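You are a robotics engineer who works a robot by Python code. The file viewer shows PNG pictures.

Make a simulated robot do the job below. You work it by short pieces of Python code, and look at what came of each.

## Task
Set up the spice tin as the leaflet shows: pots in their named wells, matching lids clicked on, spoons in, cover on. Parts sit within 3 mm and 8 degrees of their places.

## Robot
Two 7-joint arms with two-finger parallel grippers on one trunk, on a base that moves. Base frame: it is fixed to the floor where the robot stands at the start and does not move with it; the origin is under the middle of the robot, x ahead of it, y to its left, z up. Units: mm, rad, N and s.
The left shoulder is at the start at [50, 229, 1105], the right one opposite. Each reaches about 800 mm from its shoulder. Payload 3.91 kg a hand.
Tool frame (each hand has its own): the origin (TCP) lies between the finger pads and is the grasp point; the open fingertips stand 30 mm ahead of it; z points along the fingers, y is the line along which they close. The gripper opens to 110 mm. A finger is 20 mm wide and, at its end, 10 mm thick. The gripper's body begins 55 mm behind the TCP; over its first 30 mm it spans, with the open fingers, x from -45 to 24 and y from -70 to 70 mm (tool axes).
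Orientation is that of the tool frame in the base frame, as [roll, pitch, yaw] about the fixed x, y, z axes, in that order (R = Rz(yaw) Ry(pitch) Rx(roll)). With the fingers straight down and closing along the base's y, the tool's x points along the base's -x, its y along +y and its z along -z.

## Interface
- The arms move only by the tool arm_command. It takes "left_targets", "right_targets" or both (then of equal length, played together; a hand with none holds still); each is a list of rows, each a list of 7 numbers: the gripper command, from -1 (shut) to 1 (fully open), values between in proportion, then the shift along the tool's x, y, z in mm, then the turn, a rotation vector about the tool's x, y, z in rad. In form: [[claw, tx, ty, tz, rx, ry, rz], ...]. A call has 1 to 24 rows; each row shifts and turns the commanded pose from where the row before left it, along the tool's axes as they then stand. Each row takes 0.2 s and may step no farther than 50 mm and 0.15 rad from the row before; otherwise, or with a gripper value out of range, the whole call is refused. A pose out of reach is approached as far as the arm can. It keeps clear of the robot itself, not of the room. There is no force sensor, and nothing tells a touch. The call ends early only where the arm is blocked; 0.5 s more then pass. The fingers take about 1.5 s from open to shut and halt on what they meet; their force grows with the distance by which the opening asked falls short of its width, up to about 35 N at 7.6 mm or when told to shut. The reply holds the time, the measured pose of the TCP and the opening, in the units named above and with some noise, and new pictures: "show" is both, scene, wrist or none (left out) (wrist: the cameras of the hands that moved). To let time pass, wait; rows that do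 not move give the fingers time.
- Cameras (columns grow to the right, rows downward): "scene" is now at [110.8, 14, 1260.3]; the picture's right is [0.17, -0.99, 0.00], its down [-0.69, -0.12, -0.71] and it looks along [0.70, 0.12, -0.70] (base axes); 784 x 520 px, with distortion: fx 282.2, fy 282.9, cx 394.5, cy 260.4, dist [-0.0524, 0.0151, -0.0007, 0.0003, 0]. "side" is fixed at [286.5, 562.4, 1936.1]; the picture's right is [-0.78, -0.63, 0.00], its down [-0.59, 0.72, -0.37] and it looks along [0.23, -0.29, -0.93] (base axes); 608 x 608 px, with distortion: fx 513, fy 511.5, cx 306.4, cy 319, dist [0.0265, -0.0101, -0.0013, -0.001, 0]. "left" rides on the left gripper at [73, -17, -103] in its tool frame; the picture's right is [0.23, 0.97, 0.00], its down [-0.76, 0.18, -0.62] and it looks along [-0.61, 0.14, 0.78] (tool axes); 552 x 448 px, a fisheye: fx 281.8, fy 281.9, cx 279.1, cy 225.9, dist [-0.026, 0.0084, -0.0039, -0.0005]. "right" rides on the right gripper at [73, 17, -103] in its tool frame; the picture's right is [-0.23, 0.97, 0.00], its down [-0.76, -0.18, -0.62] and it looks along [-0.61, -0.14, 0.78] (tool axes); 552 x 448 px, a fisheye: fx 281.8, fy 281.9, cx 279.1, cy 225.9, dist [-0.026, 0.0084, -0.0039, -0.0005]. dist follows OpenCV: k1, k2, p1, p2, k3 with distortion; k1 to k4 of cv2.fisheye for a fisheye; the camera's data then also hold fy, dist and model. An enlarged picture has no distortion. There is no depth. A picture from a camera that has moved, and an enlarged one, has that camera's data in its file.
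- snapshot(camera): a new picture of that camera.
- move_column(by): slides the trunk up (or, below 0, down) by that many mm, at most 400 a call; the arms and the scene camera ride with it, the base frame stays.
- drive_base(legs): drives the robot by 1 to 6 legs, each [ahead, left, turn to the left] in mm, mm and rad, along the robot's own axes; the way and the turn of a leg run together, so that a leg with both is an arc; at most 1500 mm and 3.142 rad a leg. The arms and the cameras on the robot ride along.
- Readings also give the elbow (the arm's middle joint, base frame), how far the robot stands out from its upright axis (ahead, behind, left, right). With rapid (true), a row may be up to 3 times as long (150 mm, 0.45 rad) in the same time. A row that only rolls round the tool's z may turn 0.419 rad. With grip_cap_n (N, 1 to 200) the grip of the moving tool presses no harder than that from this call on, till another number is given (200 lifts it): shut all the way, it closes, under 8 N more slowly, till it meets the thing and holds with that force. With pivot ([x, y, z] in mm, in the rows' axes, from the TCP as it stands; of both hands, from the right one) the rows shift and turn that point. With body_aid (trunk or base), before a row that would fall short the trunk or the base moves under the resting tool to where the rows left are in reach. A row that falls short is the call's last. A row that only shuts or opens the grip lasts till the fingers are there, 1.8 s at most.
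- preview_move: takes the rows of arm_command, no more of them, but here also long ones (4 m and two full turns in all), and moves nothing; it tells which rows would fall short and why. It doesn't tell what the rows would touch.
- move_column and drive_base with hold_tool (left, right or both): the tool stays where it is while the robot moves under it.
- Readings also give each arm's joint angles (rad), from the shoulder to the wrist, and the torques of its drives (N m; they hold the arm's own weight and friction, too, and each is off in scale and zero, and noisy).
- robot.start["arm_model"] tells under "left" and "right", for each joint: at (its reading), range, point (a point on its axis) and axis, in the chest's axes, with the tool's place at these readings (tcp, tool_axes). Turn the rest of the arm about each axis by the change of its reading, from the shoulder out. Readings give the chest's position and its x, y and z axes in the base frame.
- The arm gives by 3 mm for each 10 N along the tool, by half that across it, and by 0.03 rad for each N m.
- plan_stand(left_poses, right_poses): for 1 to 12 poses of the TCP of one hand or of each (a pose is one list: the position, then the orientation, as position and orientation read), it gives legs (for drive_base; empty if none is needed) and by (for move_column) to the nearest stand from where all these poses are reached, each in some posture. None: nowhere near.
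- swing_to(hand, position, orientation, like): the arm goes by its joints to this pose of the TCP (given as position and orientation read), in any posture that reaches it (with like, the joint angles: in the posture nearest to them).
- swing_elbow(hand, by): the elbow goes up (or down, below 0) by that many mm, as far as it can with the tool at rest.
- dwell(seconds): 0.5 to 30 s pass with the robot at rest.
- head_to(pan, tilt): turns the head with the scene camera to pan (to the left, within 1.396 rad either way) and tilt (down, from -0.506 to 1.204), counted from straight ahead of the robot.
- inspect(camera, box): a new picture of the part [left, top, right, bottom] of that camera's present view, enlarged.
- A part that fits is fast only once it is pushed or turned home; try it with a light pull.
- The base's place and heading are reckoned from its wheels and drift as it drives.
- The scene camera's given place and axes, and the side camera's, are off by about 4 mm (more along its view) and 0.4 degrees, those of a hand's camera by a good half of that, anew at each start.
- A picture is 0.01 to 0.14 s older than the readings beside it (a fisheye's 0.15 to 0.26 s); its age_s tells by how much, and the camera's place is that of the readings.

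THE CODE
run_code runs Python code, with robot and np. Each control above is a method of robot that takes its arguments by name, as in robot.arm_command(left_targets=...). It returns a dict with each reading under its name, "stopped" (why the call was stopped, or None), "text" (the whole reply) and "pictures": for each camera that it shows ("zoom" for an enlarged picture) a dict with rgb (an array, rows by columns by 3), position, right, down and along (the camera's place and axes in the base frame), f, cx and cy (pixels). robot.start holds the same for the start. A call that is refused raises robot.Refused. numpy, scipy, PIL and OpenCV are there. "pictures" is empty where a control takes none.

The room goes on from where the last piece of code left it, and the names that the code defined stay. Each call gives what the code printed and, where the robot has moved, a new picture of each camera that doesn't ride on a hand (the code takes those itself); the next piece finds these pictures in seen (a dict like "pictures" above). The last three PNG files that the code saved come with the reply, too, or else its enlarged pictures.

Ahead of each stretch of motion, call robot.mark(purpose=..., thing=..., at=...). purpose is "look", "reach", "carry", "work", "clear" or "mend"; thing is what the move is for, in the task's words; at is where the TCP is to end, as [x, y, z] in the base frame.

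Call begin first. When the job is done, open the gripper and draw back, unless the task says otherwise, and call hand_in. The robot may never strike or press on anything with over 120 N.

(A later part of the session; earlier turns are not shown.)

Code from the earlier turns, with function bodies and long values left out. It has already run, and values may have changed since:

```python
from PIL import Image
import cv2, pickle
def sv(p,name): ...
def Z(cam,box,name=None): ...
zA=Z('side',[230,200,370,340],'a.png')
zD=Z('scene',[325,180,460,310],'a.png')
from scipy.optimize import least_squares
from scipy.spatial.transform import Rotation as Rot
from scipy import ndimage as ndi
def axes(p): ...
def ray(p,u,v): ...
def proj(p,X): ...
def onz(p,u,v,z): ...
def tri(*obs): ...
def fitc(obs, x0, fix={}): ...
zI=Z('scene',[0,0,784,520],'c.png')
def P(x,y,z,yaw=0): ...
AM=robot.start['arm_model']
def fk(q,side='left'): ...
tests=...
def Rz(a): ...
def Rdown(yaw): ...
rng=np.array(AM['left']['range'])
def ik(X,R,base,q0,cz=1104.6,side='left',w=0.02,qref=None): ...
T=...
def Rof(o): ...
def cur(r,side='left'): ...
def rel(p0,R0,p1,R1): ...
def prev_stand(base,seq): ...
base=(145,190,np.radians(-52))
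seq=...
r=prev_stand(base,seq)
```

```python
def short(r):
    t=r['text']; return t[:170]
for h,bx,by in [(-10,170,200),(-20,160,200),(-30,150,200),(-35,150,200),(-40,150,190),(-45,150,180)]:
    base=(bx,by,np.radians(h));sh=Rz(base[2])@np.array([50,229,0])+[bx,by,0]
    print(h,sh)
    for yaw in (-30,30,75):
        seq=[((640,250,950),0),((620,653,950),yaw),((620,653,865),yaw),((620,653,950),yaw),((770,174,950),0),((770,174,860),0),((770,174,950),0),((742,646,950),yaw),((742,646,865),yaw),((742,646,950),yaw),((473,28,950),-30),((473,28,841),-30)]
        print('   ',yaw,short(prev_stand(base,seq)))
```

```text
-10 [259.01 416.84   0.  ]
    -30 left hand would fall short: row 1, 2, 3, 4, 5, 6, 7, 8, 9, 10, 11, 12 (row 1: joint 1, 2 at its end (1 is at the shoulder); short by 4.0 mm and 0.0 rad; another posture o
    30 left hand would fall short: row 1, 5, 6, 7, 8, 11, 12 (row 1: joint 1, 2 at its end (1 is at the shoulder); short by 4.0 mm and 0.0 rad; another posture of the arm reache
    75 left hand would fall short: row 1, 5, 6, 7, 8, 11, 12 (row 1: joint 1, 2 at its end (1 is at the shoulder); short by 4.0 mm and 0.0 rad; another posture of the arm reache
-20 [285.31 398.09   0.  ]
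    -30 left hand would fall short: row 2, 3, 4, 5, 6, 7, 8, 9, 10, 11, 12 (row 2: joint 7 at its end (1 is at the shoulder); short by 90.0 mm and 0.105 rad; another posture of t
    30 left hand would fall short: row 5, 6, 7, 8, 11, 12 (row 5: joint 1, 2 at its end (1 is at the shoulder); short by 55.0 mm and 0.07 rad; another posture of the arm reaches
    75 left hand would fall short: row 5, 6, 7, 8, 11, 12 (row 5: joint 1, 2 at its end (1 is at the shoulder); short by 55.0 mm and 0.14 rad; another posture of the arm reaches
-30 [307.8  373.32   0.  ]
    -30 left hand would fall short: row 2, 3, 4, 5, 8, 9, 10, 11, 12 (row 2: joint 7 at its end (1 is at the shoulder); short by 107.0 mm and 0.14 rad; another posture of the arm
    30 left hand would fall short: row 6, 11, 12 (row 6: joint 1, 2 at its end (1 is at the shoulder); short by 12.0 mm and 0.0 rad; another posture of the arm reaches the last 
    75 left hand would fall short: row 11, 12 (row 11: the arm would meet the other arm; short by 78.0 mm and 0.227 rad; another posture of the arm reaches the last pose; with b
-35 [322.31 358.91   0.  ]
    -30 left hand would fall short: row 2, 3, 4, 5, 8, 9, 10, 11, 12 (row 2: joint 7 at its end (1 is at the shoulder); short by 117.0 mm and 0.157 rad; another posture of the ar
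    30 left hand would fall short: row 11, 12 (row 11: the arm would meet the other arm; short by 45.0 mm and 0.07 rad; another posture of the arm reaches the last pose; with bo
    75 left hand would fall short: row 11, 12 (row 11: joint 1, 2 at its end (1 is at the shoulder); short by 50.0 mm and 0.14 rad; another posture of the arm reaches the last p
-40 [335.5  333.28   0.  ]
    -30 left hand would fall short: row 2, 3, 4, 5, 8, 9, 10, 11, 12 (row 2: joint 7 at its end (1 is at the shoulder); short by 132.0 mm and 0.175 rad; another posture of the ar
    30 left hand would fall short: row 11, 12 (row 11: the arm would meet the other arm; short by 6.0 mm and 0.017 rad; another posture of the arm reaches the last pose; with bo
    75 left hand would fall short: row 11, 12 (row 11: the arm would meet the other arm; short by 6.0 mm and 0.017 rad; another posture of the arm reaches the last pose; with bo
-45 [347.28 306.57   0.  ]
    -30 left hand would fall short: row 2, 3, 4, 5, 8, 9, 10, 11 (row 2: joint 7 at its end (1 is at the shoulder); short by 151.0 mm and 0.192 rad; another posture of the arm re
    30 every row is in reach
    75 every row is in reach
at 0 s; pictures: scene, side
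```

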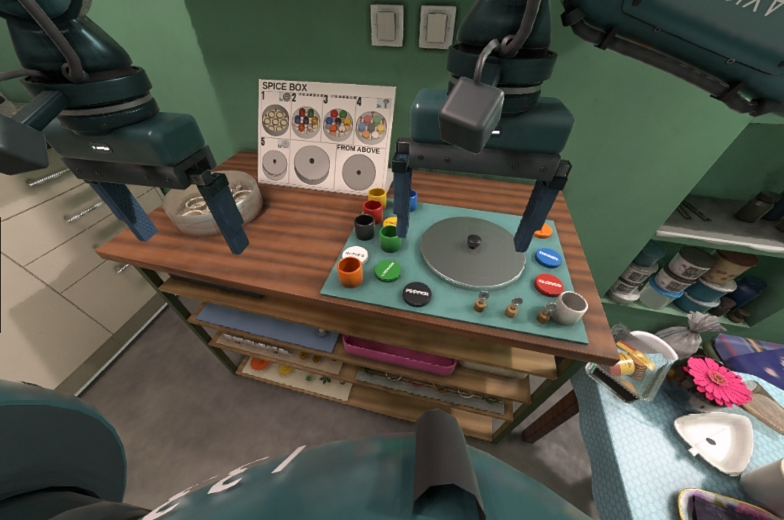

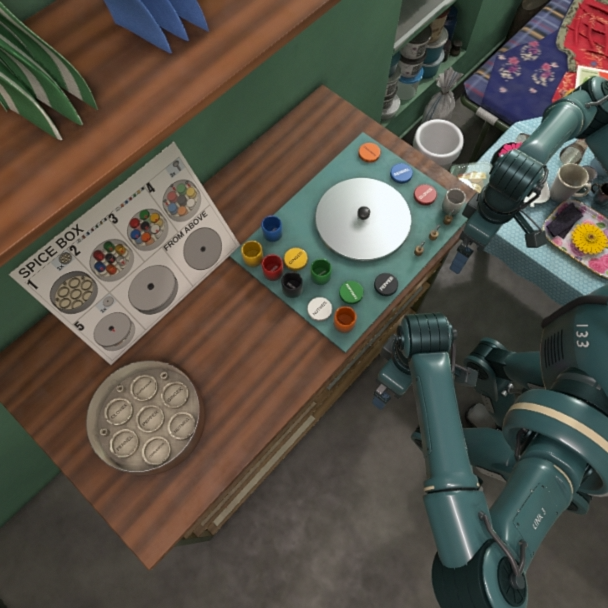

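```python
def prev_stand(base,seq,park=(290,-290,1100),dz=0):
    Rb=Rz(base[2]);p,R=cur(robot.start);rows=[]
    for X,yaw in seq:
        Xc=Rb.T@(np.array(X,float)-[base[0],base[1],dz]);Rc=Rb.T@Rdown(np.radians(yaw))
        rows.append([1]+[float(v) for v in rel(p,R,Xc,Rc)]);p,R=Xc,Rc
    pr,Rr=cur(robot.start,'right')
    rr=[[1]+[float(v) for v in rel(pr,Rr,park,Rr)]]+[[1,0,0,0,0,0,0]]*(len(rows)-1)
    return robot.preview_move(left_targets=rows,right_targets=rr)
def short(r):
    t=r['text'].replace('left hand would fall short: ','').replace('(1 is at the shoulder)',''); return t[:130]
for yaw in (0,30,60,90,-30):
    print(yaw,short(prev_stand((0,0,0),[((492,170,950),yaw),((492,170,860),yaw)])))
items={'porg':((492,170,860),30),'pblk':((643,178,860),10),'pblu':((780,90,860),0),'pwht':((473,-256,860),-50),'lwht':((556,180,841),10),'lgrn':((525,98,841),0),'lblk':((473,28,841),-30),'lred':((545,-243,841),-50),'sp1':((463,-95,870),-90),'sp1b':((463,-95,870),0),'knob':((628,-83,865),-30)}
for h,bx,by in [(-35,150,150),(-40,150,165),(-45,150,175),(-50,150,180)]:
    base=(bx,by,np.radians(h));sh=Rz(base[2])@np.array([50,229,0])+[bx,by,0]
    print(h,sh)
    for k,(X,y) in items.items():
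        U=(X[0],X[1],950)
        seq=[((660,300,950),20),((679,613,950),50),((679,613,865),50),((679,613,950),50),((680,300,950),15),(U,y),(X,y),(U,y),((680,300,950),15),((742,646,950),50),((742,646,865),50)]
        print('   ',k,short(prev_stand(base,seq)))
```

```text
0 row 2 (row 2: joint 1, 2 at its end ; short by 64.0 mm and 0.0 rad; another posture of the arm reaches the last pose; with body_ai
30 row 2 (row 2: joint 1, 2 at its end ; short by 64.0 mm and 0.0 rad; another posture of the arm reaches the last pose; with body_ai
60 row 2 (row 2: joint 1, 2 at its end ; short by 57.0 mm and 0.0 rad; another posture of the arm reaches the last pose; with body_ai
90 row 2 (row 2: joint 1, 2 at its end ; short by 62.0 mm and 0.0 rad; another posture of the arm reaches the last pose; with body_ai
-30 row 2 (row 2: joint 1, 2 at its end ; short by 64.0 mm and 0.0 rad; another posture of the arm reaches the last pose; with body_ai
-35 [322.31 308.91   0.  ]
    porg row 6, 7, 8 (row 6: joint 4 at its end ; short by 10.0 mm and 0.017 rad; another posture of the arm reaches the last pose; with bo
    pblk every row is in reach
    pblu every row is in reach
    pwht row 6, 7, 8, 9 (row 6: joint 1, 2 at its end ; short by 276.0 mm and 0.524 rad; another posture of the arm reaches the last pose; 
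    lwht every row is in reach
    lgrn every row is in reach
    lblk row 6, 7, 8 (row 6: joint 1, 2 at its end ; short by 7.0 mm and 0.017 rad; another posture of the arm reaches the last pose; with 
    lred row 6, 7, 8, 9 (row 6: joint 1, 2 at its end ; short by 250.0 mm and 0.506 rad; another posture of the arm reaches the last pose; 
    sp1 row 6, 7, 8, 9 (row 6: joint 1, 2 at its end ; short by 124.0 mm and 0.489 rad; another posture of the arm reaches the last pose; 
    sp1b row 6, 7, 8, 9 (row 6: joint 1, 2 at its end ; short by 124.0 mm and 0.07 rad; another posture of the arm reaches the last pose; w
    knob row 6, 7, 8, 9 (row 6: joint 1, 2 at its end ; short by 84.0 mm and 0.175 rad; another posture of the arm reaches the last pose; w
-40 [335.5  308.28   0.  ]
    porg row 6, 7, 8 (row 6: joint 4 at its end ; short by 40.0 mm and 0.052 rad; another posture of the arm reaches the last pose; with bo
    pblk every row is in reach
    pblu every row is in reach
    pwht every row is in reach
    lwht every row is in reach
    lgrn every row is in reach
    lblk every row is in reach
    lred every row is in reach
    sp1 every row is in reach
    sp1b every row is in reach
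    knob every row is in reach
-45 [347.28 301.57   0.  ]
    porg row 6, 7, 8, 9 (row 6: joint 4 at its end ; short by 69.0 mm and 0.087 rad; another posture of the arm reaches the last pose; with
    pblk every row is in reach
    pblu every row is in reach
    pwht every row is in reach
    lwht every row is in reach
    lgrn every row is in reach
    lblk every row is in reach
    lred every row is in reach
    sp1 every row is in reach
    sp1b every row is in reach
    knob every row is in reach
-50 [357.56 288.9    0.  ]
    porg row 6, 7, 8, 9 (row 6: joint 4 at its end ; short by 96.0 mm and 0.105 rad; another posture of the arm reaches the last pose; with
    pblk every row is in reach
    pblu every row is in reach
    pwht every row is in reach
    lwht every row is in reach
    lgrn every row is in reach
    lblk every row is in reach
    lred every row is in reach
    sp1 every row is in reach
    sp1b every row is in reach
    knob every row is in reach
at 0 s; pictures: scene, side
```

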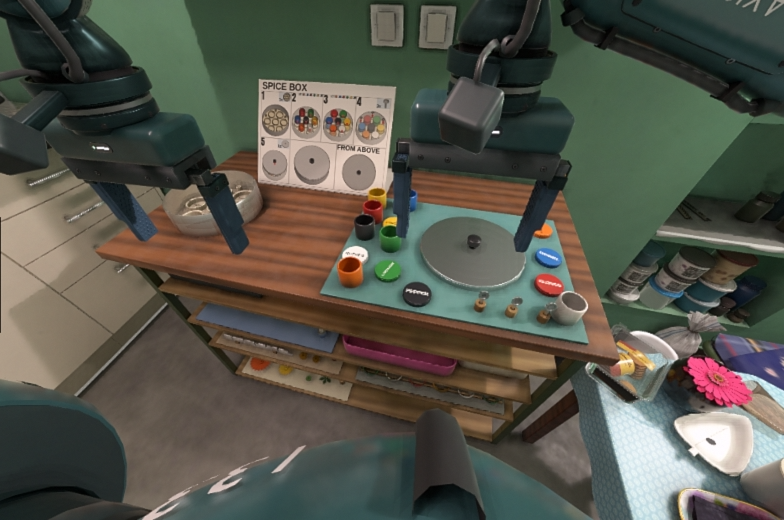

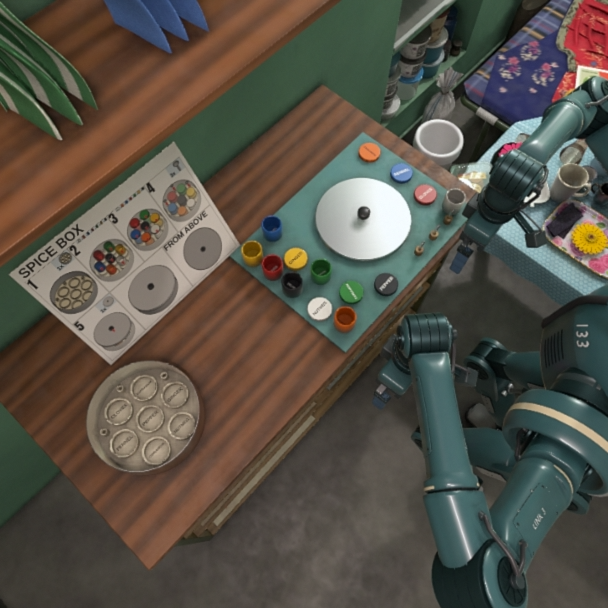

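```python
rl=robot.snapshot(camera='left');sv(rl['pictures']['left'],'a.png')
rr=robot.snapshot(camera='right');sv(rr['pictures']['right'],'b.png')
print(rl.keys())
print({k:v for k,v in rl['pictures']['left'].items() if k!='rgb'})
z=Z('left',[0,0,552,448],'c.png');print({k:v for k,v in z.items() if k!='rgb'},z['rgb'].shape)
np.set_printoptions(precision=4)
for i in range(5):
    z=Z('left',[200,100,300,200]);print(z['position'],z['along'],z['right'],z['f'],z['cx'],z['cy'],z['rgb'].shape)
np.set_printoptions(precision=2)
```

```text
dict_keys(['stopped', 'text', 'taken', 'pictures'])
{'position': array([ 238.7,  257.9, 1186.3]), 'right': array([-0.23,  0.97, -0.  ]), 'down': array([0.76, 0.18, 0.62]), 'along': array([ 0.61,  0.14, -0.78]), 'f': 281.8, 'cx': 279.1, 'cy': 225.9, 'fy': 281.9, 'dist': array([-0.03,  0.01, -0.  , -0.  ]), 'model': 'fisheye', 'age_s': 0.218}
{'position': array([ 238.7,  257.9, 1186.3]), 'right': array([-0.23,  0.97, -0.  ]), 'down': array([0.76, 0.18, 0.62]), 'along': array([ 0.61,  0.14, -0.78]), 'f': 128.7, 'cx': 275.8, 'cy': 275.8, 'age_s': 0.218} (552, 552, 3)
[ 238.7  257.9 1186.3] [ 0.6069  0.1405 -0.7823] [-0.2264  0.9741 -0.0006] 1363.2 434.1 677.5 (552, 552, 3)
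[ 238.7  257.9 1186.3] [ 0.6069  0.1405 -0.7823] [-0.2264  0.9741 -0.0006] 1363.2 434.1 677.5 (552, 552, 3)
[ 238.7  257.9 1186.3] [ 0.6069  0.1405 -0.7823] [-0.2264  0.9741 -0.0006] 1363.2 434.1 677.5 (552, 552, 3)
[ 238.7  257.9 1186.3] [ 0.6069  0.1405 -0.7823] [-0.2264  0.9741 -0.0006] 1363.2 434.1 677.5 (552, 552, 3)
[ 238.7  257.9 1186.3] [ 0.6069  0.1405 -0.7823] [-0.2264  0.9741 -0.0006] 1363.2 434.1 677.5 (552, 552, 3)
at 0 s; pictures: a.png, b.png, c.png
```

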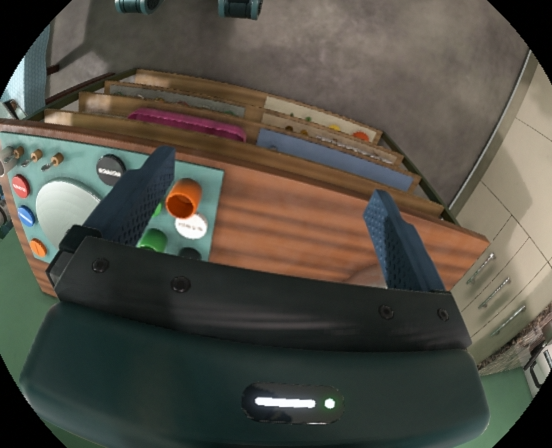

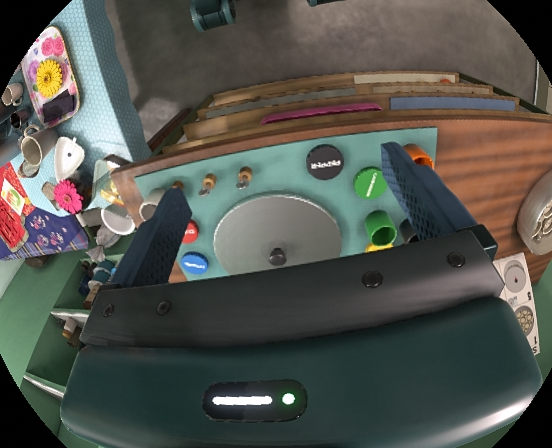

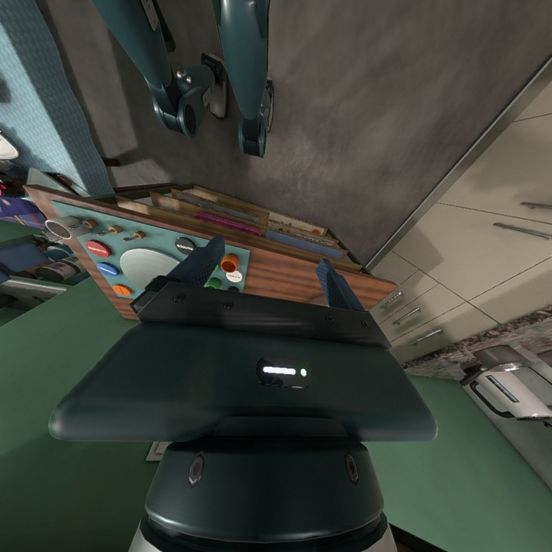

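```python
zl=Z('left',[0,0,552,448]); zr=Z('right',[0,0,552,448],'a.png')
def circ(c,r,n=90,R=None):
    t=np.linspace(0,2*np.pi,n,endpoint=False);u=np.c_[np.cos(t),np.sin(t),0*t]*r
    if R is not None: u=u@R.T
    return np.array(c,float)+u
def draw(p,items,name,scale=1):
    im=np.ascontiguousarray(p['rgb'].copy())
    if scale!=1: im=cv2.resize(im,None,fx=scale,fy=scale,interpolation=cv2.INTER_CUBIC)
    for X,col in items:
        uv=proj(p,X) if np.array(X).shape[-1]==3 else np.array(X)
        for u,v in uv:
            if abs(u)<5000 and abs(v)<5000: cv2.circle(im,(int(round(((u+.5)*scale-.5)*16)),int(round(((v+.5)*scale-.5)*16))),14,col,-1,cv2.LINE_AA,4)
    Image.fromarray(im).save(name)
def fishpx(p,X):
    c=(np.atleast_2d(X)-np.array(p['position']))@axes(p).T
    rr=np.hypot(c[:,0],c[:,1]);th=np.arctan2(rr,c[:,2]);k=p['dist']
    if p.get('model')=='fisheye':
        td=th*(1+k[0]*th**2+k[1]*th**4+k[2]*th**6+k[3]*th**8)
        return np.c_[p['f']*td*c[:,0]/rr+p['cx'],p['fy']*td*c[:,1]/rr+p['cy']]
    x=c[:,0]/c[:,2];y=c[:,1]/c[:,2];r2=x*x+y*y;g=1+k[0]*r2+k[1]*r2**2+k[4]*r2**3
    return np.c_[p['f']*(x*g+2*k[2]*x*y+k[3]*(r2+2*x*x))+p['cx'],p['fy']*(y*g+k[2]*(r2+2*y*y)+2*k[3]*x*y)+p['cy']]
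def look(cam,X,rad,name=None,full=None):
    if full is None: full=robot.snapshot(camera=cam)['pictures'][cam]
    X=np.array(X,float);ax=axes(full);d=X-full['position'];d/=np.linalg.norm(d)
    a=np.cross(d,ax[1]);a/=np.linalg.norm(a);b=np.cross(d,a)
    uv=fishpx(full,np.array([X+rad*a,X-rad*a,X+rad*b,X-rad*b]))
    H,W=full['rgb'].shape[:2]
    box=[int(max(0,uv[:,0].min())),int(max(0,uv[:,1].min())),int(min(W,uv[:,0].max()+1)),int(min(H,uv[:,1].max()+1))]
    return Z(cam,box,name)
o1=look('left',(492,170,835),60,'b.png'); o2=look('side',(492,170,835),60); o3=look('scene',(492,170,835),60)
draw(o1,[(circ((492,170,855),24.2),(0,255,0)),(circ((492,170,810),24.2),(0,255,255)),(circ((556,180,822),26),(0,255,0))],'b.png')
```

```text
at 0 s; pictures: a.png, b.png
```

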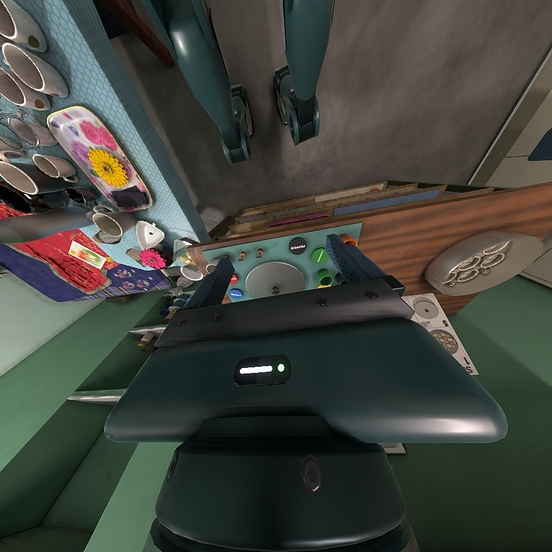

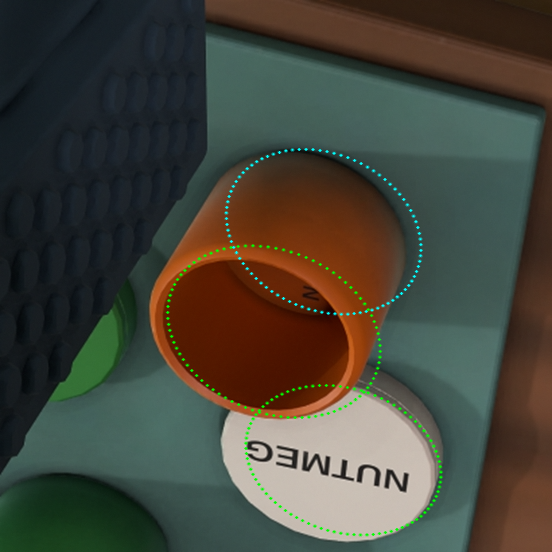

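```python
print('lknee',*tri((zl,255,156),(zr,308,141)));print('rknee',*tri((zl,186,136),(zr,238,161)))
print('lknee outer',*tri((zl,265,152),(zr,318,136)))
print('lthigh outer',*tri((zl,269,40),(zr,332,20)))
print('pot',*tri((o1,259,333),(zA,499,503),(zD,221,340)))
qA=np.array(robot.start['left_joint angles'])
for q0 in ([1.6,0.7,-1.6,1.5,-1.5,1.5,-0.3],[1.3,0.6,-1.2,1.5,-1.5,1.7,-0.3]):
    q,e,el=ik((492,170,935),Rdown(np.radians(30)),(2,0,0),np.array(q0),qref=np.array(q0),w=0.01);print(q,e,el)
    for t in np.linspace(0,1,9):
        p,R,pts=fk(qA+(q-qA)*t);print('  ',p+[0,0,1104.6],R[:,2],pts[3]+[0,0,1104.6])
zf=Z('scene',[380,130,440,250],'a.png')
zf2=Z('scene',[500,150,590,260],'b.png')
```

```text
lknee [203.34 155.68 419.76] [1.6705861371195534, 1.6705861371195276]
rknee [ 194.13 -177.49  322.61] [7.544362103656565, 7.5443621036565744]
lknee outer [189.7  196.72 421.64] [10.241125871050459, 10.241125871050428]
lthigh outer [ 23.13 187.74 609.67] [16.123002794878047, 16.123002794878033]
pot [491.21 169.27 855.99] [2.3947677007139334, 1.477601612552307, 1.9208312360783193]
[ 1.63  0.67 -1.59  1.65 -1.52  1.58 -1.65] 0.0021543548968703204 [ 306.42  406.53 1120.19]
   [ 313.15  274.21 1083.53] [ 0. -0. -1.] [  97.25  483.58 1276.2 ]
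   [ 327.38  328.24 1077.74] [ 0.07 -0.13 -0.99] [  62.69  513.54 1228.57]
   [ 340.48  361.47 1052.44] [ 0.11 -0.26 -0.96] [  51.72  532.35 1171.46]
   [ 360.34  366.22 1015.97] [ 0.11 -0.38 -0.92] [  66.11  539.02 1115.64]
   [387.62 342.24 979.9 ] [ 0.07 -0.46 -0.89] [ 102.88  533.32 1071.66]
   [417.18 297.03 952.62] [ 0.   -0.47 -0.88] [ 155.    515.78 1047.82]
   [443.52 243.73 936.46] [-0.06 -0.4  -0.91] [ 212.72  487.61 1048.61]
   [466.06 197.31 930.21] [-0.07 -0.24 -0.97] [ 265.62  450.52 1074.11]
   [490. 170. 935.] [ 0.  0. -1.] [ 304.42  406.53 1120.19]
[ 1.43  0.65 -1.31  1.65 -1.67  1.75 -1.65] 0.0020337985395747276 [ 308.01  402.08 1073.09]
   [ 313.15  274.21 1083.53] [ 0. -0. -1.] [  97.25  483.58 1276.2 ]
   [ 327.87  329.68 1078.84] [ 0.07 -0.11 -0.99] [  65.64  513.59 1228.13]
   [ 340.16  366.92 1054.74] [ 0.11 -0.21 -0.97] [  55.07  532.37 1171.18]
   [ 358.02  378.18 1018.39] [ 0.11 -0.31 -0.94] [  67.32  538.99 1114.38]
   [383.63 361.81 980.61] [ 0.07 -0.38 -0.92] [ 100.43  533.17 1066.78]
   [413.63 322.54 950.7 ] [ 0.01 -0.4  -0.92] [ 149.05  515.29 1035.89]
   [442.69 269.95 933.19] [-0.04 -0.34 -0.94] [ 205.36  486.38 1026.42]
   [467.72 215.68 928.24] [-0.06 -0.21 -0.98] [ 260.49  448.   1039.59]
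   [490. 170. 935.] [ 0.  0. -1.] [ 306.01  402.08 1073.09]
at 0 s; pictures: a.png, b.png
```

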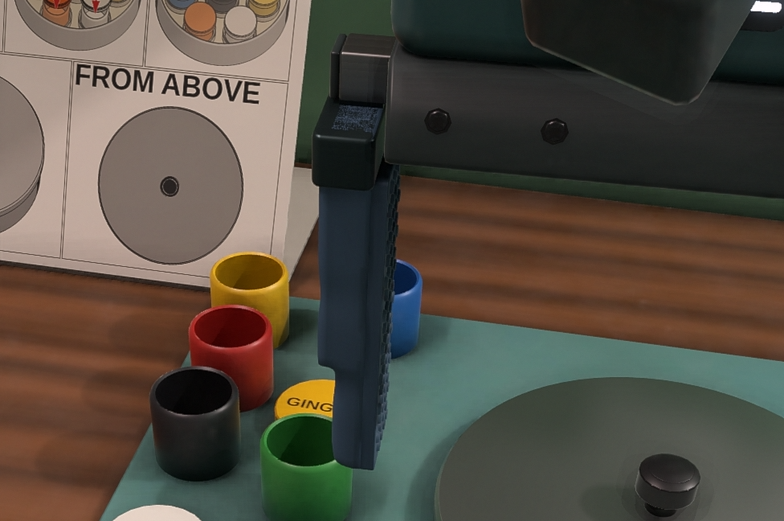

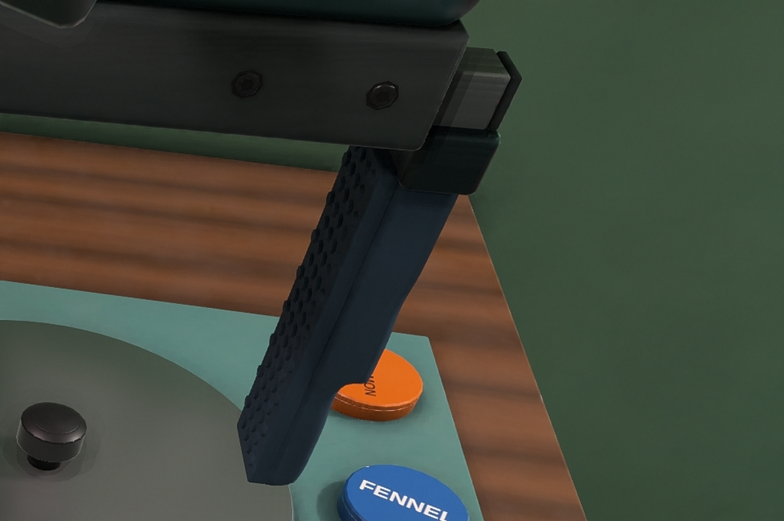

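```python
def onx(p,u,v,x):
    o,d=ray(p,u,v); return o+d*(x-o[0])/d[0]
pr,Rr=cur(robot.start,'right')
for uv in [(335,465),(373,469),(332,425),(335,370),(320,362),(318,300),(319,245),(319,190),(313,183),(315,130),(372,300)]:
    print(uv,Rr.T@(onx(zf,*uv,pr[0]-10)-pr))
robot.mark(purpose='reach',thing='cinnamon pot',at=[491,169,864])
def ori(R): return [float(v) for v in Rot.from_matrix(R).as_euler('xyz')]
q,e,el=ik((491,169,950),Rdown(np.radians(45)),(2,0,0),np.array([1.5,0.65,-1.4,1.65,-1.6,1.7,-1.4]),qref=np.array([1.5,0.65,-1.4,1.65,-1.6,1.7,-1.4]),w=0.01);print(q,e,el)
r=robot.swing_to(hand='left',position=[491,169,950],orientation=ori(Rdown(np.radians(45))),like=[float(v) for v in q])
print(r['text']);last=r
full=robot.snapshot(camera='left')['pictures']['left'];sv(full,'a.png')
o4=look('left',(491,169,840),55,'b.png',full)
zS2=Z('scene',[155,160,275,245],'c.png')
```

```text
(335, 465) [10.08 69.5  35.04]
(373, 469) [10.07 59.91 34.98]
(332, 425) [10.06 70.32 22.57]
(335, 370) [10.05 69.69  6.34]
(320, 362) [10.05 73.24  4.51]
(318, 300) [ 10.03  73.66 -12.09]
(319, 245) [ 10.02  73.4  -25.77]
(319, 190) [ 10.    73.37 -38.5 ]
(313, 183) [ 10.    74.63 -39.95]
(315, 130) [  9.99  74.15 -51.36]
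(372, 300) [ 10.02  61.53 -13.38]
[ 1.52  0.66 -1.39  1.64 -1.6   1.72 -1.38] 4.361687474713813e-05 [ 308.58  403.86 1095.65]
clock: 3.8
left_position: [490.8, 169.5, 950.5]
left_orientation: [-3.14, 0.002, -2.356]
left_opening: 109.8
left_joint angles: [1.518, 0.656, -1.382, 1.637, -1.604, 1.728, -1.382]
left_joint torques: [8.6, 0.44, 6.07, 0.62, -0.01, -0.15, 0.01]
left_elbow: [308.7, 403.2, 1092.1]
right_position: [351.9, -18.6, 1101.3]
right_orientation: [3.14, 0.001, -3.14]
right_opening: 109.7
right_joint angles: [1.89, 0.312, -1.304, 1.789, -1.18, 1.845, -1.567]
right_joint torques: [11.22, -0.4, 5.01, -2.67, -0.09, -0.06, -0.04]
right_elbow: [336.8, -304.6, 1201.9]
trunk travel left (down, up): [-325.0, 178.0]
robot x, y, heading: [1.9, -0.3, 0.004]
stands out: [548.0, 295.0, 470.0, 365.0]
chest position: [0.9, -0.4, 1103.8]
chest axes: [[1.0, 0.0, 0.0002], [0.0, 1.0, 0.0001], [-0.0002, -0.0001, 1.0]]
head pan, tilt: [0.169, 0.775]
at 4 s; pictures: scene, side, a.png, b.png, c.png
```

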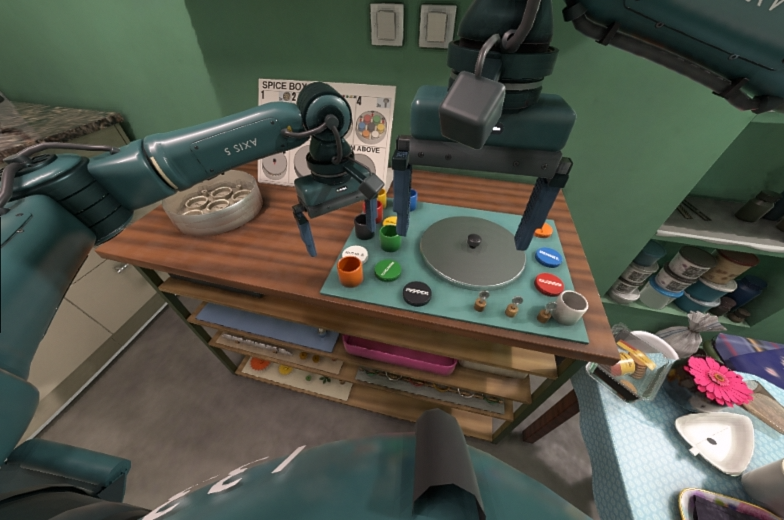

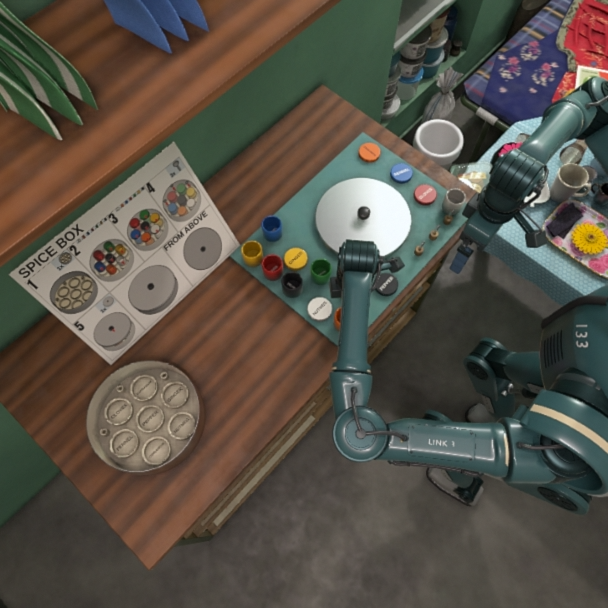

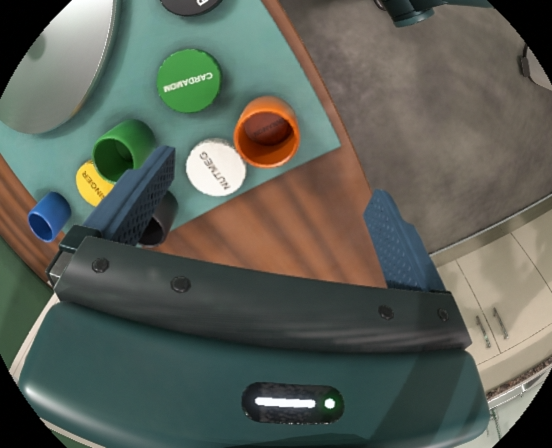

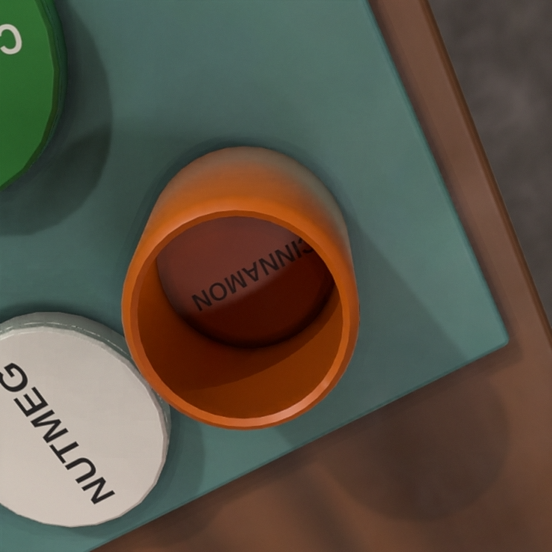

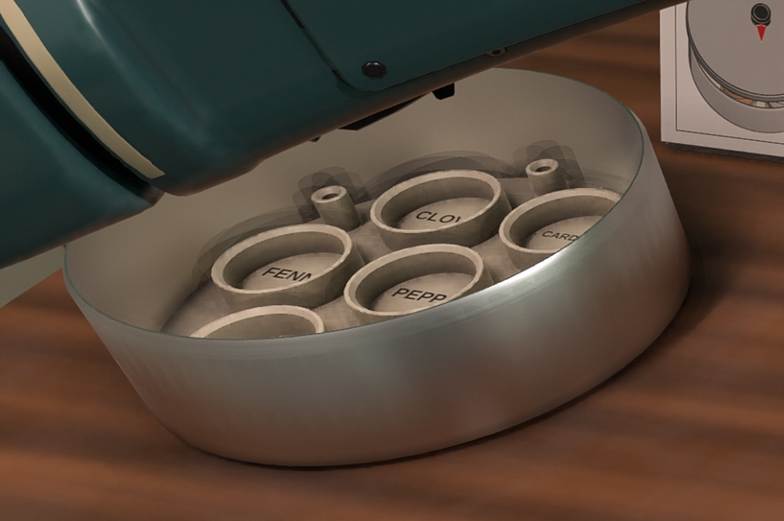

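```python
from scipy.optimize import minimize
def grads(p,s=1.2):
    key='_g%.1f'%s
    if key not in p:
        im=np.sqrt(p['rgb'].astype(np.float32)+8)*16
        p[key]=(ndi.gaussian_filter(im,(s,s,0),order=(0,1,0)),ndi.gaussian_filter(im,(s,s,0),order=(1,0,0)))
    return p[key]
def samp(a,uv):
    sh=uv.shape[:-1];u=uv.reshape(-1,2).astype(np.float32);n=len(u);m=(n+999)//1000*1000
    uu=np.zeros((m,2),np.float32);uu[:n]=u;uu=uu.reshape(-1,1000,2)
    o=cv2.remap(a,uu[...,0],uu[...,1],cv2.INTER_LINEAR,borderMode=cv2.BORDER_CONSTANT).reshape(m,-1)[:n]
    return o.reshape(*sh,-1)
def curve(p,X):
    uv=proj(p,X);t=np.roll(uv,-1,0)-np.roll(uv,1,0);t/=np.linalg.norm(t,axis=1)[:,None]+1e-9
    return uv,np.c_[t[:,1],-t[:,0]]
def gn(p,uv,n,s=1.2):
    gx,gy=grads(p,s);return np.linalg.norm(samp(gx,uv)*n[...,0:1]+samp(gy,uv)*n[...,1:2],axis=-1)
def edgepts(p,X,w,mask=None,s=1.2,thr=1.5):
    uv,n=curve(p,X);d=np.arange(-w,w+.01,.25)
    U=uv[:,None]+d[None,:,None]*n[:,None];G=gn(p,U,np.repeat(n[:,None],len(d),1),s)
    pk=np.zeros_like(G,bool);pk[:,1:-1]=(G[:,1:-1]>=G[:,2:])&(G[:,1:-1]>G[:,:-2])
    S=np.where(pk,np.minimum(G,12)*np.exp(-.5*(d/(w*.7))**2)+.01*G,0);i=S.argmax(1);a=np.arange(len(uv))
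    ok=(S[a,i]>0)&(G[a,i]>thr);H,W=p['rgb'].shape[:2]
    ok&=(uv[:,0]>3)&(uv[:,0]<W-4)&(uv[:,1]>3)&(uv[:,1]<H-4)
    if mask is not None: ok&=mask
    return U[a,i][ok]
def onzs(p,uv,z):
    d=np.c_[(uv[:,0]-p['cx'])/p['f'],(uv[:,1]-p['cy'])/p['f'],np.ones(len(uv))]@axes(p);o=np.array(p['position'])
    return o+d*((z-o[2])/d[:,2])[:,None]
def arc(p,c,n,side):
    if side is None: return np.ones(n,bool)
    t=np.linspace(0,2*np.pi,n,endpoint=False);d=np.array(p['position'])[:2]-np.array(c)[:2];d/=np.linalg.norm(d)
    cs=np.cos(t)*d[0]+np.sin(t)*d[1]
    return cs>side[1] if side[0]=='near' else cs<-side[1]
def search(p,c,model,span=6,step=.5,s=2.0,cap=5):
    # model: list of (r,dz,side); grid search in x,y
    c=np.array(c,float);g=np.arange(-span,span+.01,step);D=np.array([(a,b,0) for a in g for b in g]);S=np.zeros(len(D))
    for r,dz,side in model:
        X=circ(c+[0,0,dz],r,60);uv,n=curve(p,X);m=arc(p,c,60,side)
        U=proj(p,(X[m][None]+D[:,None]).reshape(-1,3)).reshape(len(D),-1,2)
        S+=np.minimum(gn(p,U,np.repeat(n[m][None],len(D),0),s),cap).sum(1)
    return c+D[S.argmax()]
def circfit(p,c,r,side=None,ws=(6,3,2),free_r=True):
    c=np.array(c,float)
    for w in ws:
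        pts=edgepts(p,circ(c,r,180),w,arc(p,c,180,side));X=onzs(p,pts,c[2])
        f=lambda x:np.hypot(X[:,0]-x[0],X[:,1]-x[1])-(x[2] if free_r else r)
        s=least_squares(f,[c[0],c[1],r],loss='cauchy',f_scale=.15);c[:2]=s.x[:2]
        if free_r: r=s.x[2]
    good=np.abs(s.fun)<.4
    return c,r,pts[good],float(np.median(np.abs(s.fun)))
PT={}
for nm,p in [('o1',o1),('o4',o4),('side',o2),('scene',o3)]:
    c=search(p,(491,169,855),[(24,0,None),(21,0,None)])
    a=circfit(p,c,24);b=circfit(p,c,21);print(nm,a[0],round(a[1],2),len(a[2]),round(a[3],2),'|',b[0],round(b[1],2),len(b[2]),round(b[3],2));PT[nm]=(a[2],b[2])
draw(o4,[(PT['o4'][0],(0,255,0)),(PT['o4'][1],(0,255,255))],'a.png')
print(fitc([(o1,PT['o1'][1]),(o4,PT['o4'][1])],[491,169,855,21]),fitc([(o1,PT['o1'][0]),(o4,PT['o4'][0])],[491,169,855,24]))
o5=look('left',(540,140,820),85,'b.png',full)
```

```text
o1 [493.04 165.96 855.  ] 24.49 153 0.13 | [493.62 165.87 855.  ] 21.19 180 0.06
o4 [496.27 163.25 855.  ] 24.49 166 0.08 | [496.62 163.71 855.  ] 21.21 180 0.05
side [491.45 170.27 855.  ] 24.63 170 0.08 | [491.77 169.86 855.  ] 21.28 180 0.05
scene [490.53 172.27 855.  ] 24.54 141 0.14 | [490.88 172.31 855.  ] 21.41 166 0.11
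(array([497.44, 164.84, 850.4 ,  21.6 ]), np.float64(0.3016598952698974)) (array([497.4 , 164.7 , 849.57,  25.04]), np.float64(0.28244496360023624))
at 4 s; pictures: a.png, b.png
```

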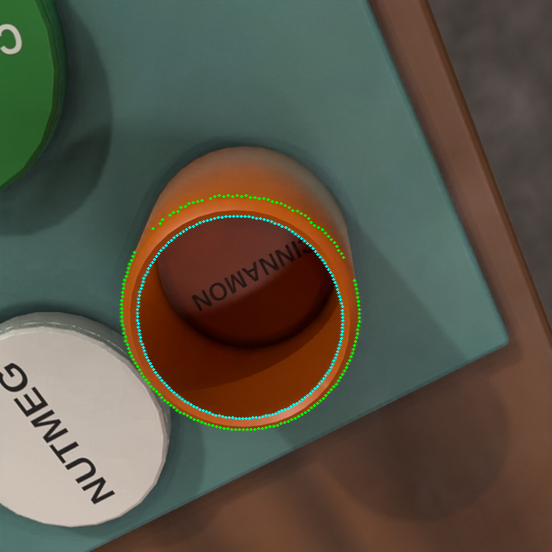

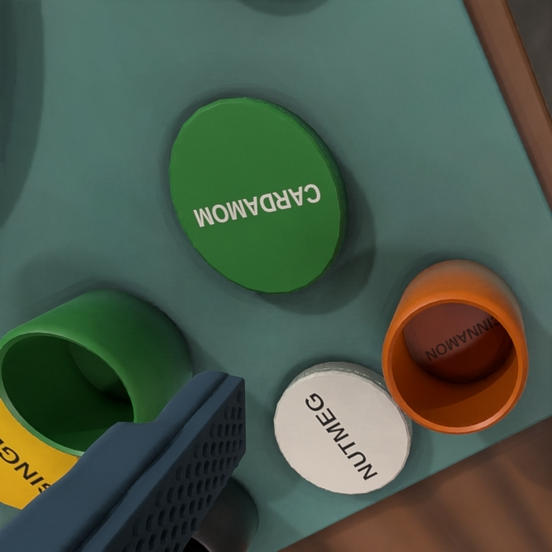

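```python
p0,R0=cur(last)
def t2b(X,pr=None):
    p,R=pr if pr else cur(last); return np.array(X,float)@R.T+p
def b2t(X,pr=None):
    p,R=pr if pr else cur(last); return (np.array(X,float)-p)@R
np.set_printoptions(precision=4)
print(b2t(full['position']),axes(full)@R0)
print(b2t(o1['position'],cur(robot.start)),axes(o1)@cur(robot.start)[1])
np.set_printoptions(precision=2)
def fingerpts(op):
    out=[]
    for s in (1,-1):
        y=s*op/2
        out+= [(x,y,30) for x in np.linspace(-10,10,21)]+[(10,y,z) for z in np.linspace(0,30,31)]+[(-10,y,z) for z in np.linspace(0,30,31)]+[(10,y+s*t,30) for t in np.linspace(0,10,11)]
    return np.array(out)
f1=look('left',t2b((0,57,20)),24,None,full);f2=look('left',t2b((0,-57,20)),24,None,full)
draw(f1,[(t2b(fingerpts(109.8)),(0,255,0))],'a.png');draw(f2,[(t2b(fingerpts(109.8)),(0,255,0))],'b.png')
```

```text
[  75.3202  -16.1268 -101.0253] [[ 0.2275  0.9738 -0.0001]
 [-0.7624  0.1781 -0.6221]
 [-0.6058  0.1416  0.7829]]
[  73.5903  -16.5044 -102.4902] [[ 0.2269  0.9739  0.    ]
 [-0.7618  0.1775 -0.623 ]
 [-0.6068  0.1414  0.7822]]
at 4 s; pictures: a.png, b.png
```

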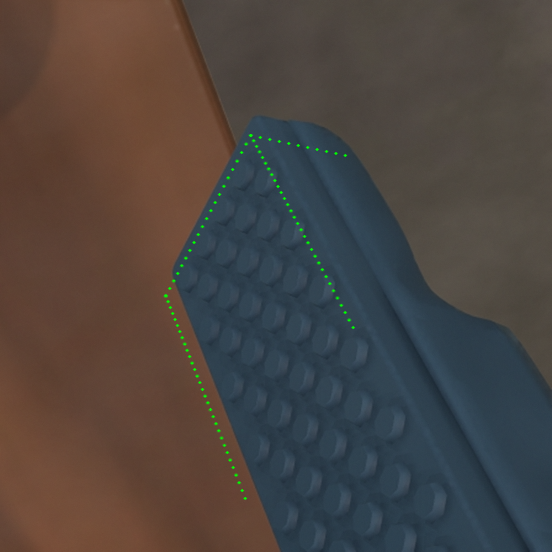

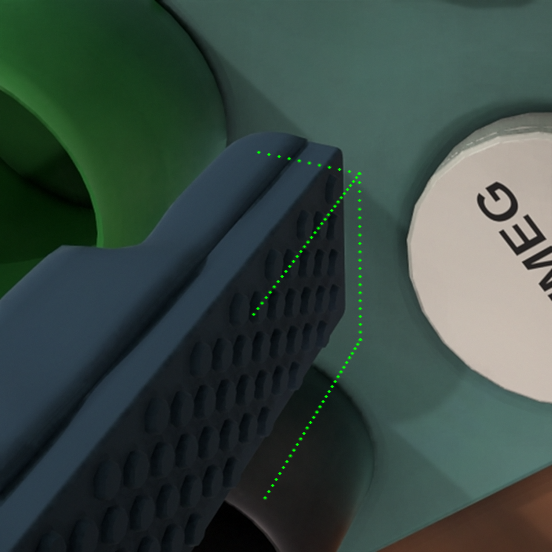

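```python
np.set_printoptions(precision=4)
print(full['position'])
for i in range(3):
    last=robot.dwell(seconds=0.5)
    fu=robot.snapshot(camera='left')['pictures']['left']
    print(last['left_position'],last['left_orientation'],last['chest position'],fu['position'],b2t(fu['position']),(axes(fu)@cur(last)[1])[[0,2]].ravel())
np.set_printoptions(precision=2)
```

```text
[ 448.7  104.8 1051.4]
[490.7, 169.6, 950.1] [-3.139, 0.0, -2.356] [1.1, -0.4, 1103.8] [ 448.7  105.1 1051.1] [  75.31    -16.1571 -100.9584] [ 0.227   0.9739  0.0001 -0.6063  0.1412  0.7826]
[490.7, 169.7, 950.0] [-3.139, 0.0, -2.356] [1.1, -0.4, 1103.8] [ 450.1  106.3 1052.1] [  73.5422  -16.3724 -102.0579] [ 0.2254  0.9743  0.0002 -0.608   0.1406  0.7814]
[490.7, 169.7, 950.0] [-3.139, 0.0, -2.356] [1.1, -0.4, 1103.8] [ 450.2  106.3 1052.1] [  73.4715  -16.4431 -102.0577] [ 0.2255  0.9743  0.0002 -0.6081  0.1406  0.7813]
at 5 s; pictures: scene, side
```

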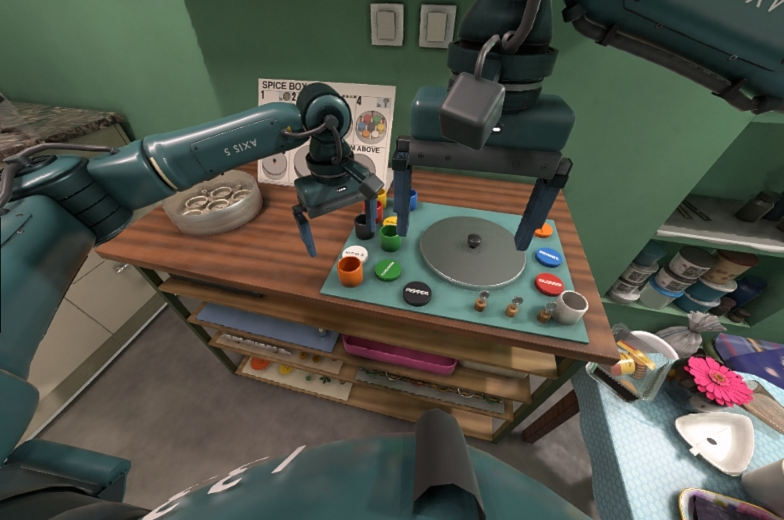

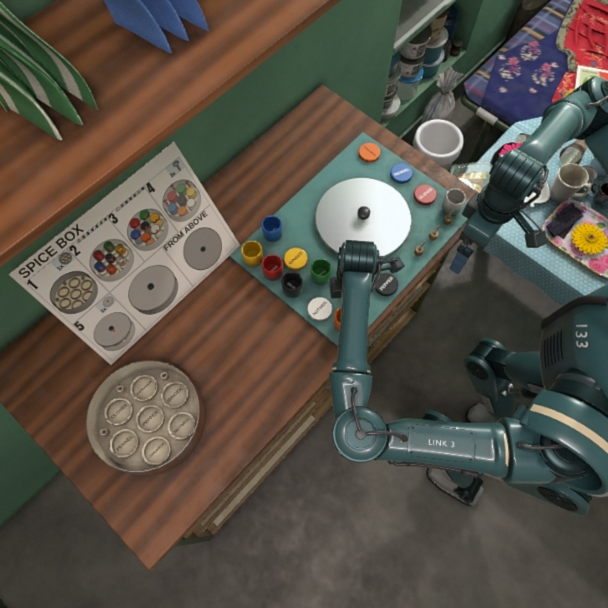

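```python
def rel_cam(p,r=None):
    pr=cur(r or last); return b2t(p['position'],pr),axes(p)@pr[1]
o6=look('left',(491,169,840),55,None,full)
f1b=look('left',t2b((0,57,20)),24,None,full)
print(o4['cx'],o6['cx'],o4['f'],o6['f'],o6['position'])
for a,b in ((o4,o6),):
    print(cv2.phaseCorrelate(a['rgb'][...,0].astype(np.float32),b['rgb'][...,0].astype(np.float32)))
print(cv2.phaseCorrelate(full['rgb'][:200,100:350,0].astype(np.float32),fu['rgb'][:200,100:350,0].astype(np.float32)))
print(cv2.phaseCorrelate(full['rgb'][300:,50:450,1].astype(np.float32),fu['rgb'][300:,50:450,1].astype(np.float32)))
c=search(o6,(493,167,855),[(24.5,0,None),(21.2,0,None)]);print(circfit(o6,c,21.2)[:2])
for i in range(4):
    fu=robot.snapshot(camera='left')['pictures']['left'];print(fu['position'],fu['age_s'])
print(seen['side']['position'],seen['scene']['position'],seen['scene']['along'])
```

```text
284.5 284.5 969.3 969.3 [ 450.2  106.3 1052.1]
((4.701354008006206, -3.737402566261494), 0.8788560080675432)
((1.1048775098651191, -0.7929000012910734), 0.925123803100586)
((0.0977372489447248, -0.10820337627740173), 0.9210564030965169)
(array([497.51, 165.51, 855.  ]), np.float64(21.177009989040137))
[ 450.2  106.3 1052.1] 0.218
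[ 450.2  106.3 1052.1] 0.218
[ 450.2  106.3 1052.1] 0.218
[ 450.2  106.3 1052.1] 0.218
[ 286.5  562.4 1936.1] [ 110.8   14.  1258.5] [ 0.7   0.12 -0.7 ]
at 5 s; pictures: 139_zoom.png, 140_zoom.png
```

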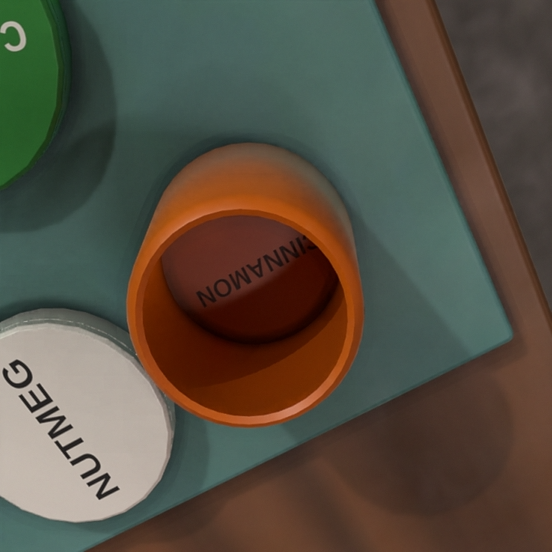

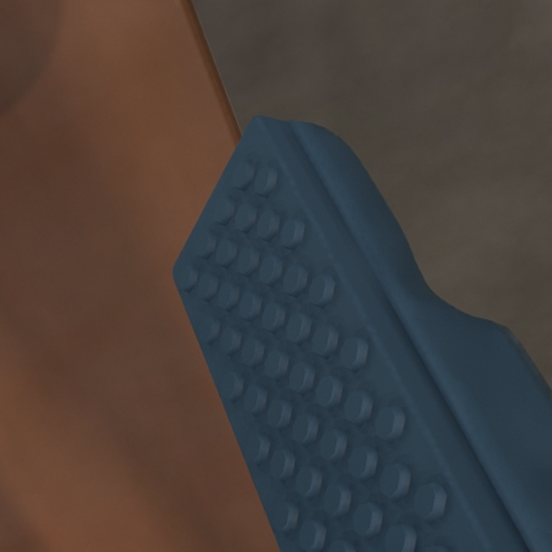

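```python
f2b=look('left',t2b((0,-57,20)),24,None,full)
print(f1['cx'],f1b['cx'],f2['cx'],f2b['cx'])
Cn,An=rel_cam(o6); Cs,As=rel_cam(o1,robot.start); print(Cn,Cs)
Am=axes(dict(right=(An+As)[0]/2,down=(An+As)[1]/2,along=(An+As)[2]/2))
def tcam(p,C,A): 
    q={k:p[k] for k in ('f','cx','cy','rgb')};q.update(position=np.array(C),right=A[0],down=A[1],along=A[2]);return q
obsF=[(f1,(10,1),(257,116)),(f1,(-10,1),(172.5,270)),(f2,(10,-1),(342,149)),(f2,(-10,-1),(345.5,312))]
for pad in (0,0.5,1.0):
    def f(x):
        return np.concatenate([proj(tcam(p,x[:3],Am),(a*x[3],s*(54.9+pad),30))[0]-uv for p,(a,s),uv in obsF])
    s=least_squares(f,[73,-17,-103,1]);print(pad,s.x,s.fun)
f3=look('left',t2b((0,57,28)),14,'a.png',full);f4=look('left',t2b((0,-57,28)),14,'b.png',full)
```

```text
-311.0 -311.0 868.5 860.8
[  73.47  -16.44 -102.06] [  73.59  -16.5  -102.49]
0 [ 72.15 -14.85 -99.53   0.94] [-0.93 -1.93  1.39  0.2   0.21  1.38 -0.65  0.53]
0.5 [  72.81  -14.99 -100.71    0.95] [-0.93 -1.93  1.39  0.2   0.21  1.38 -0.65  0.53]
1.0 [  73.47  -15.12 -101.89    0.96] [-0.93 -1.93  1.39  0.2   0.21  1.38 -0.65  0.53]
at 5 s; pictures: a.png, b.png
```

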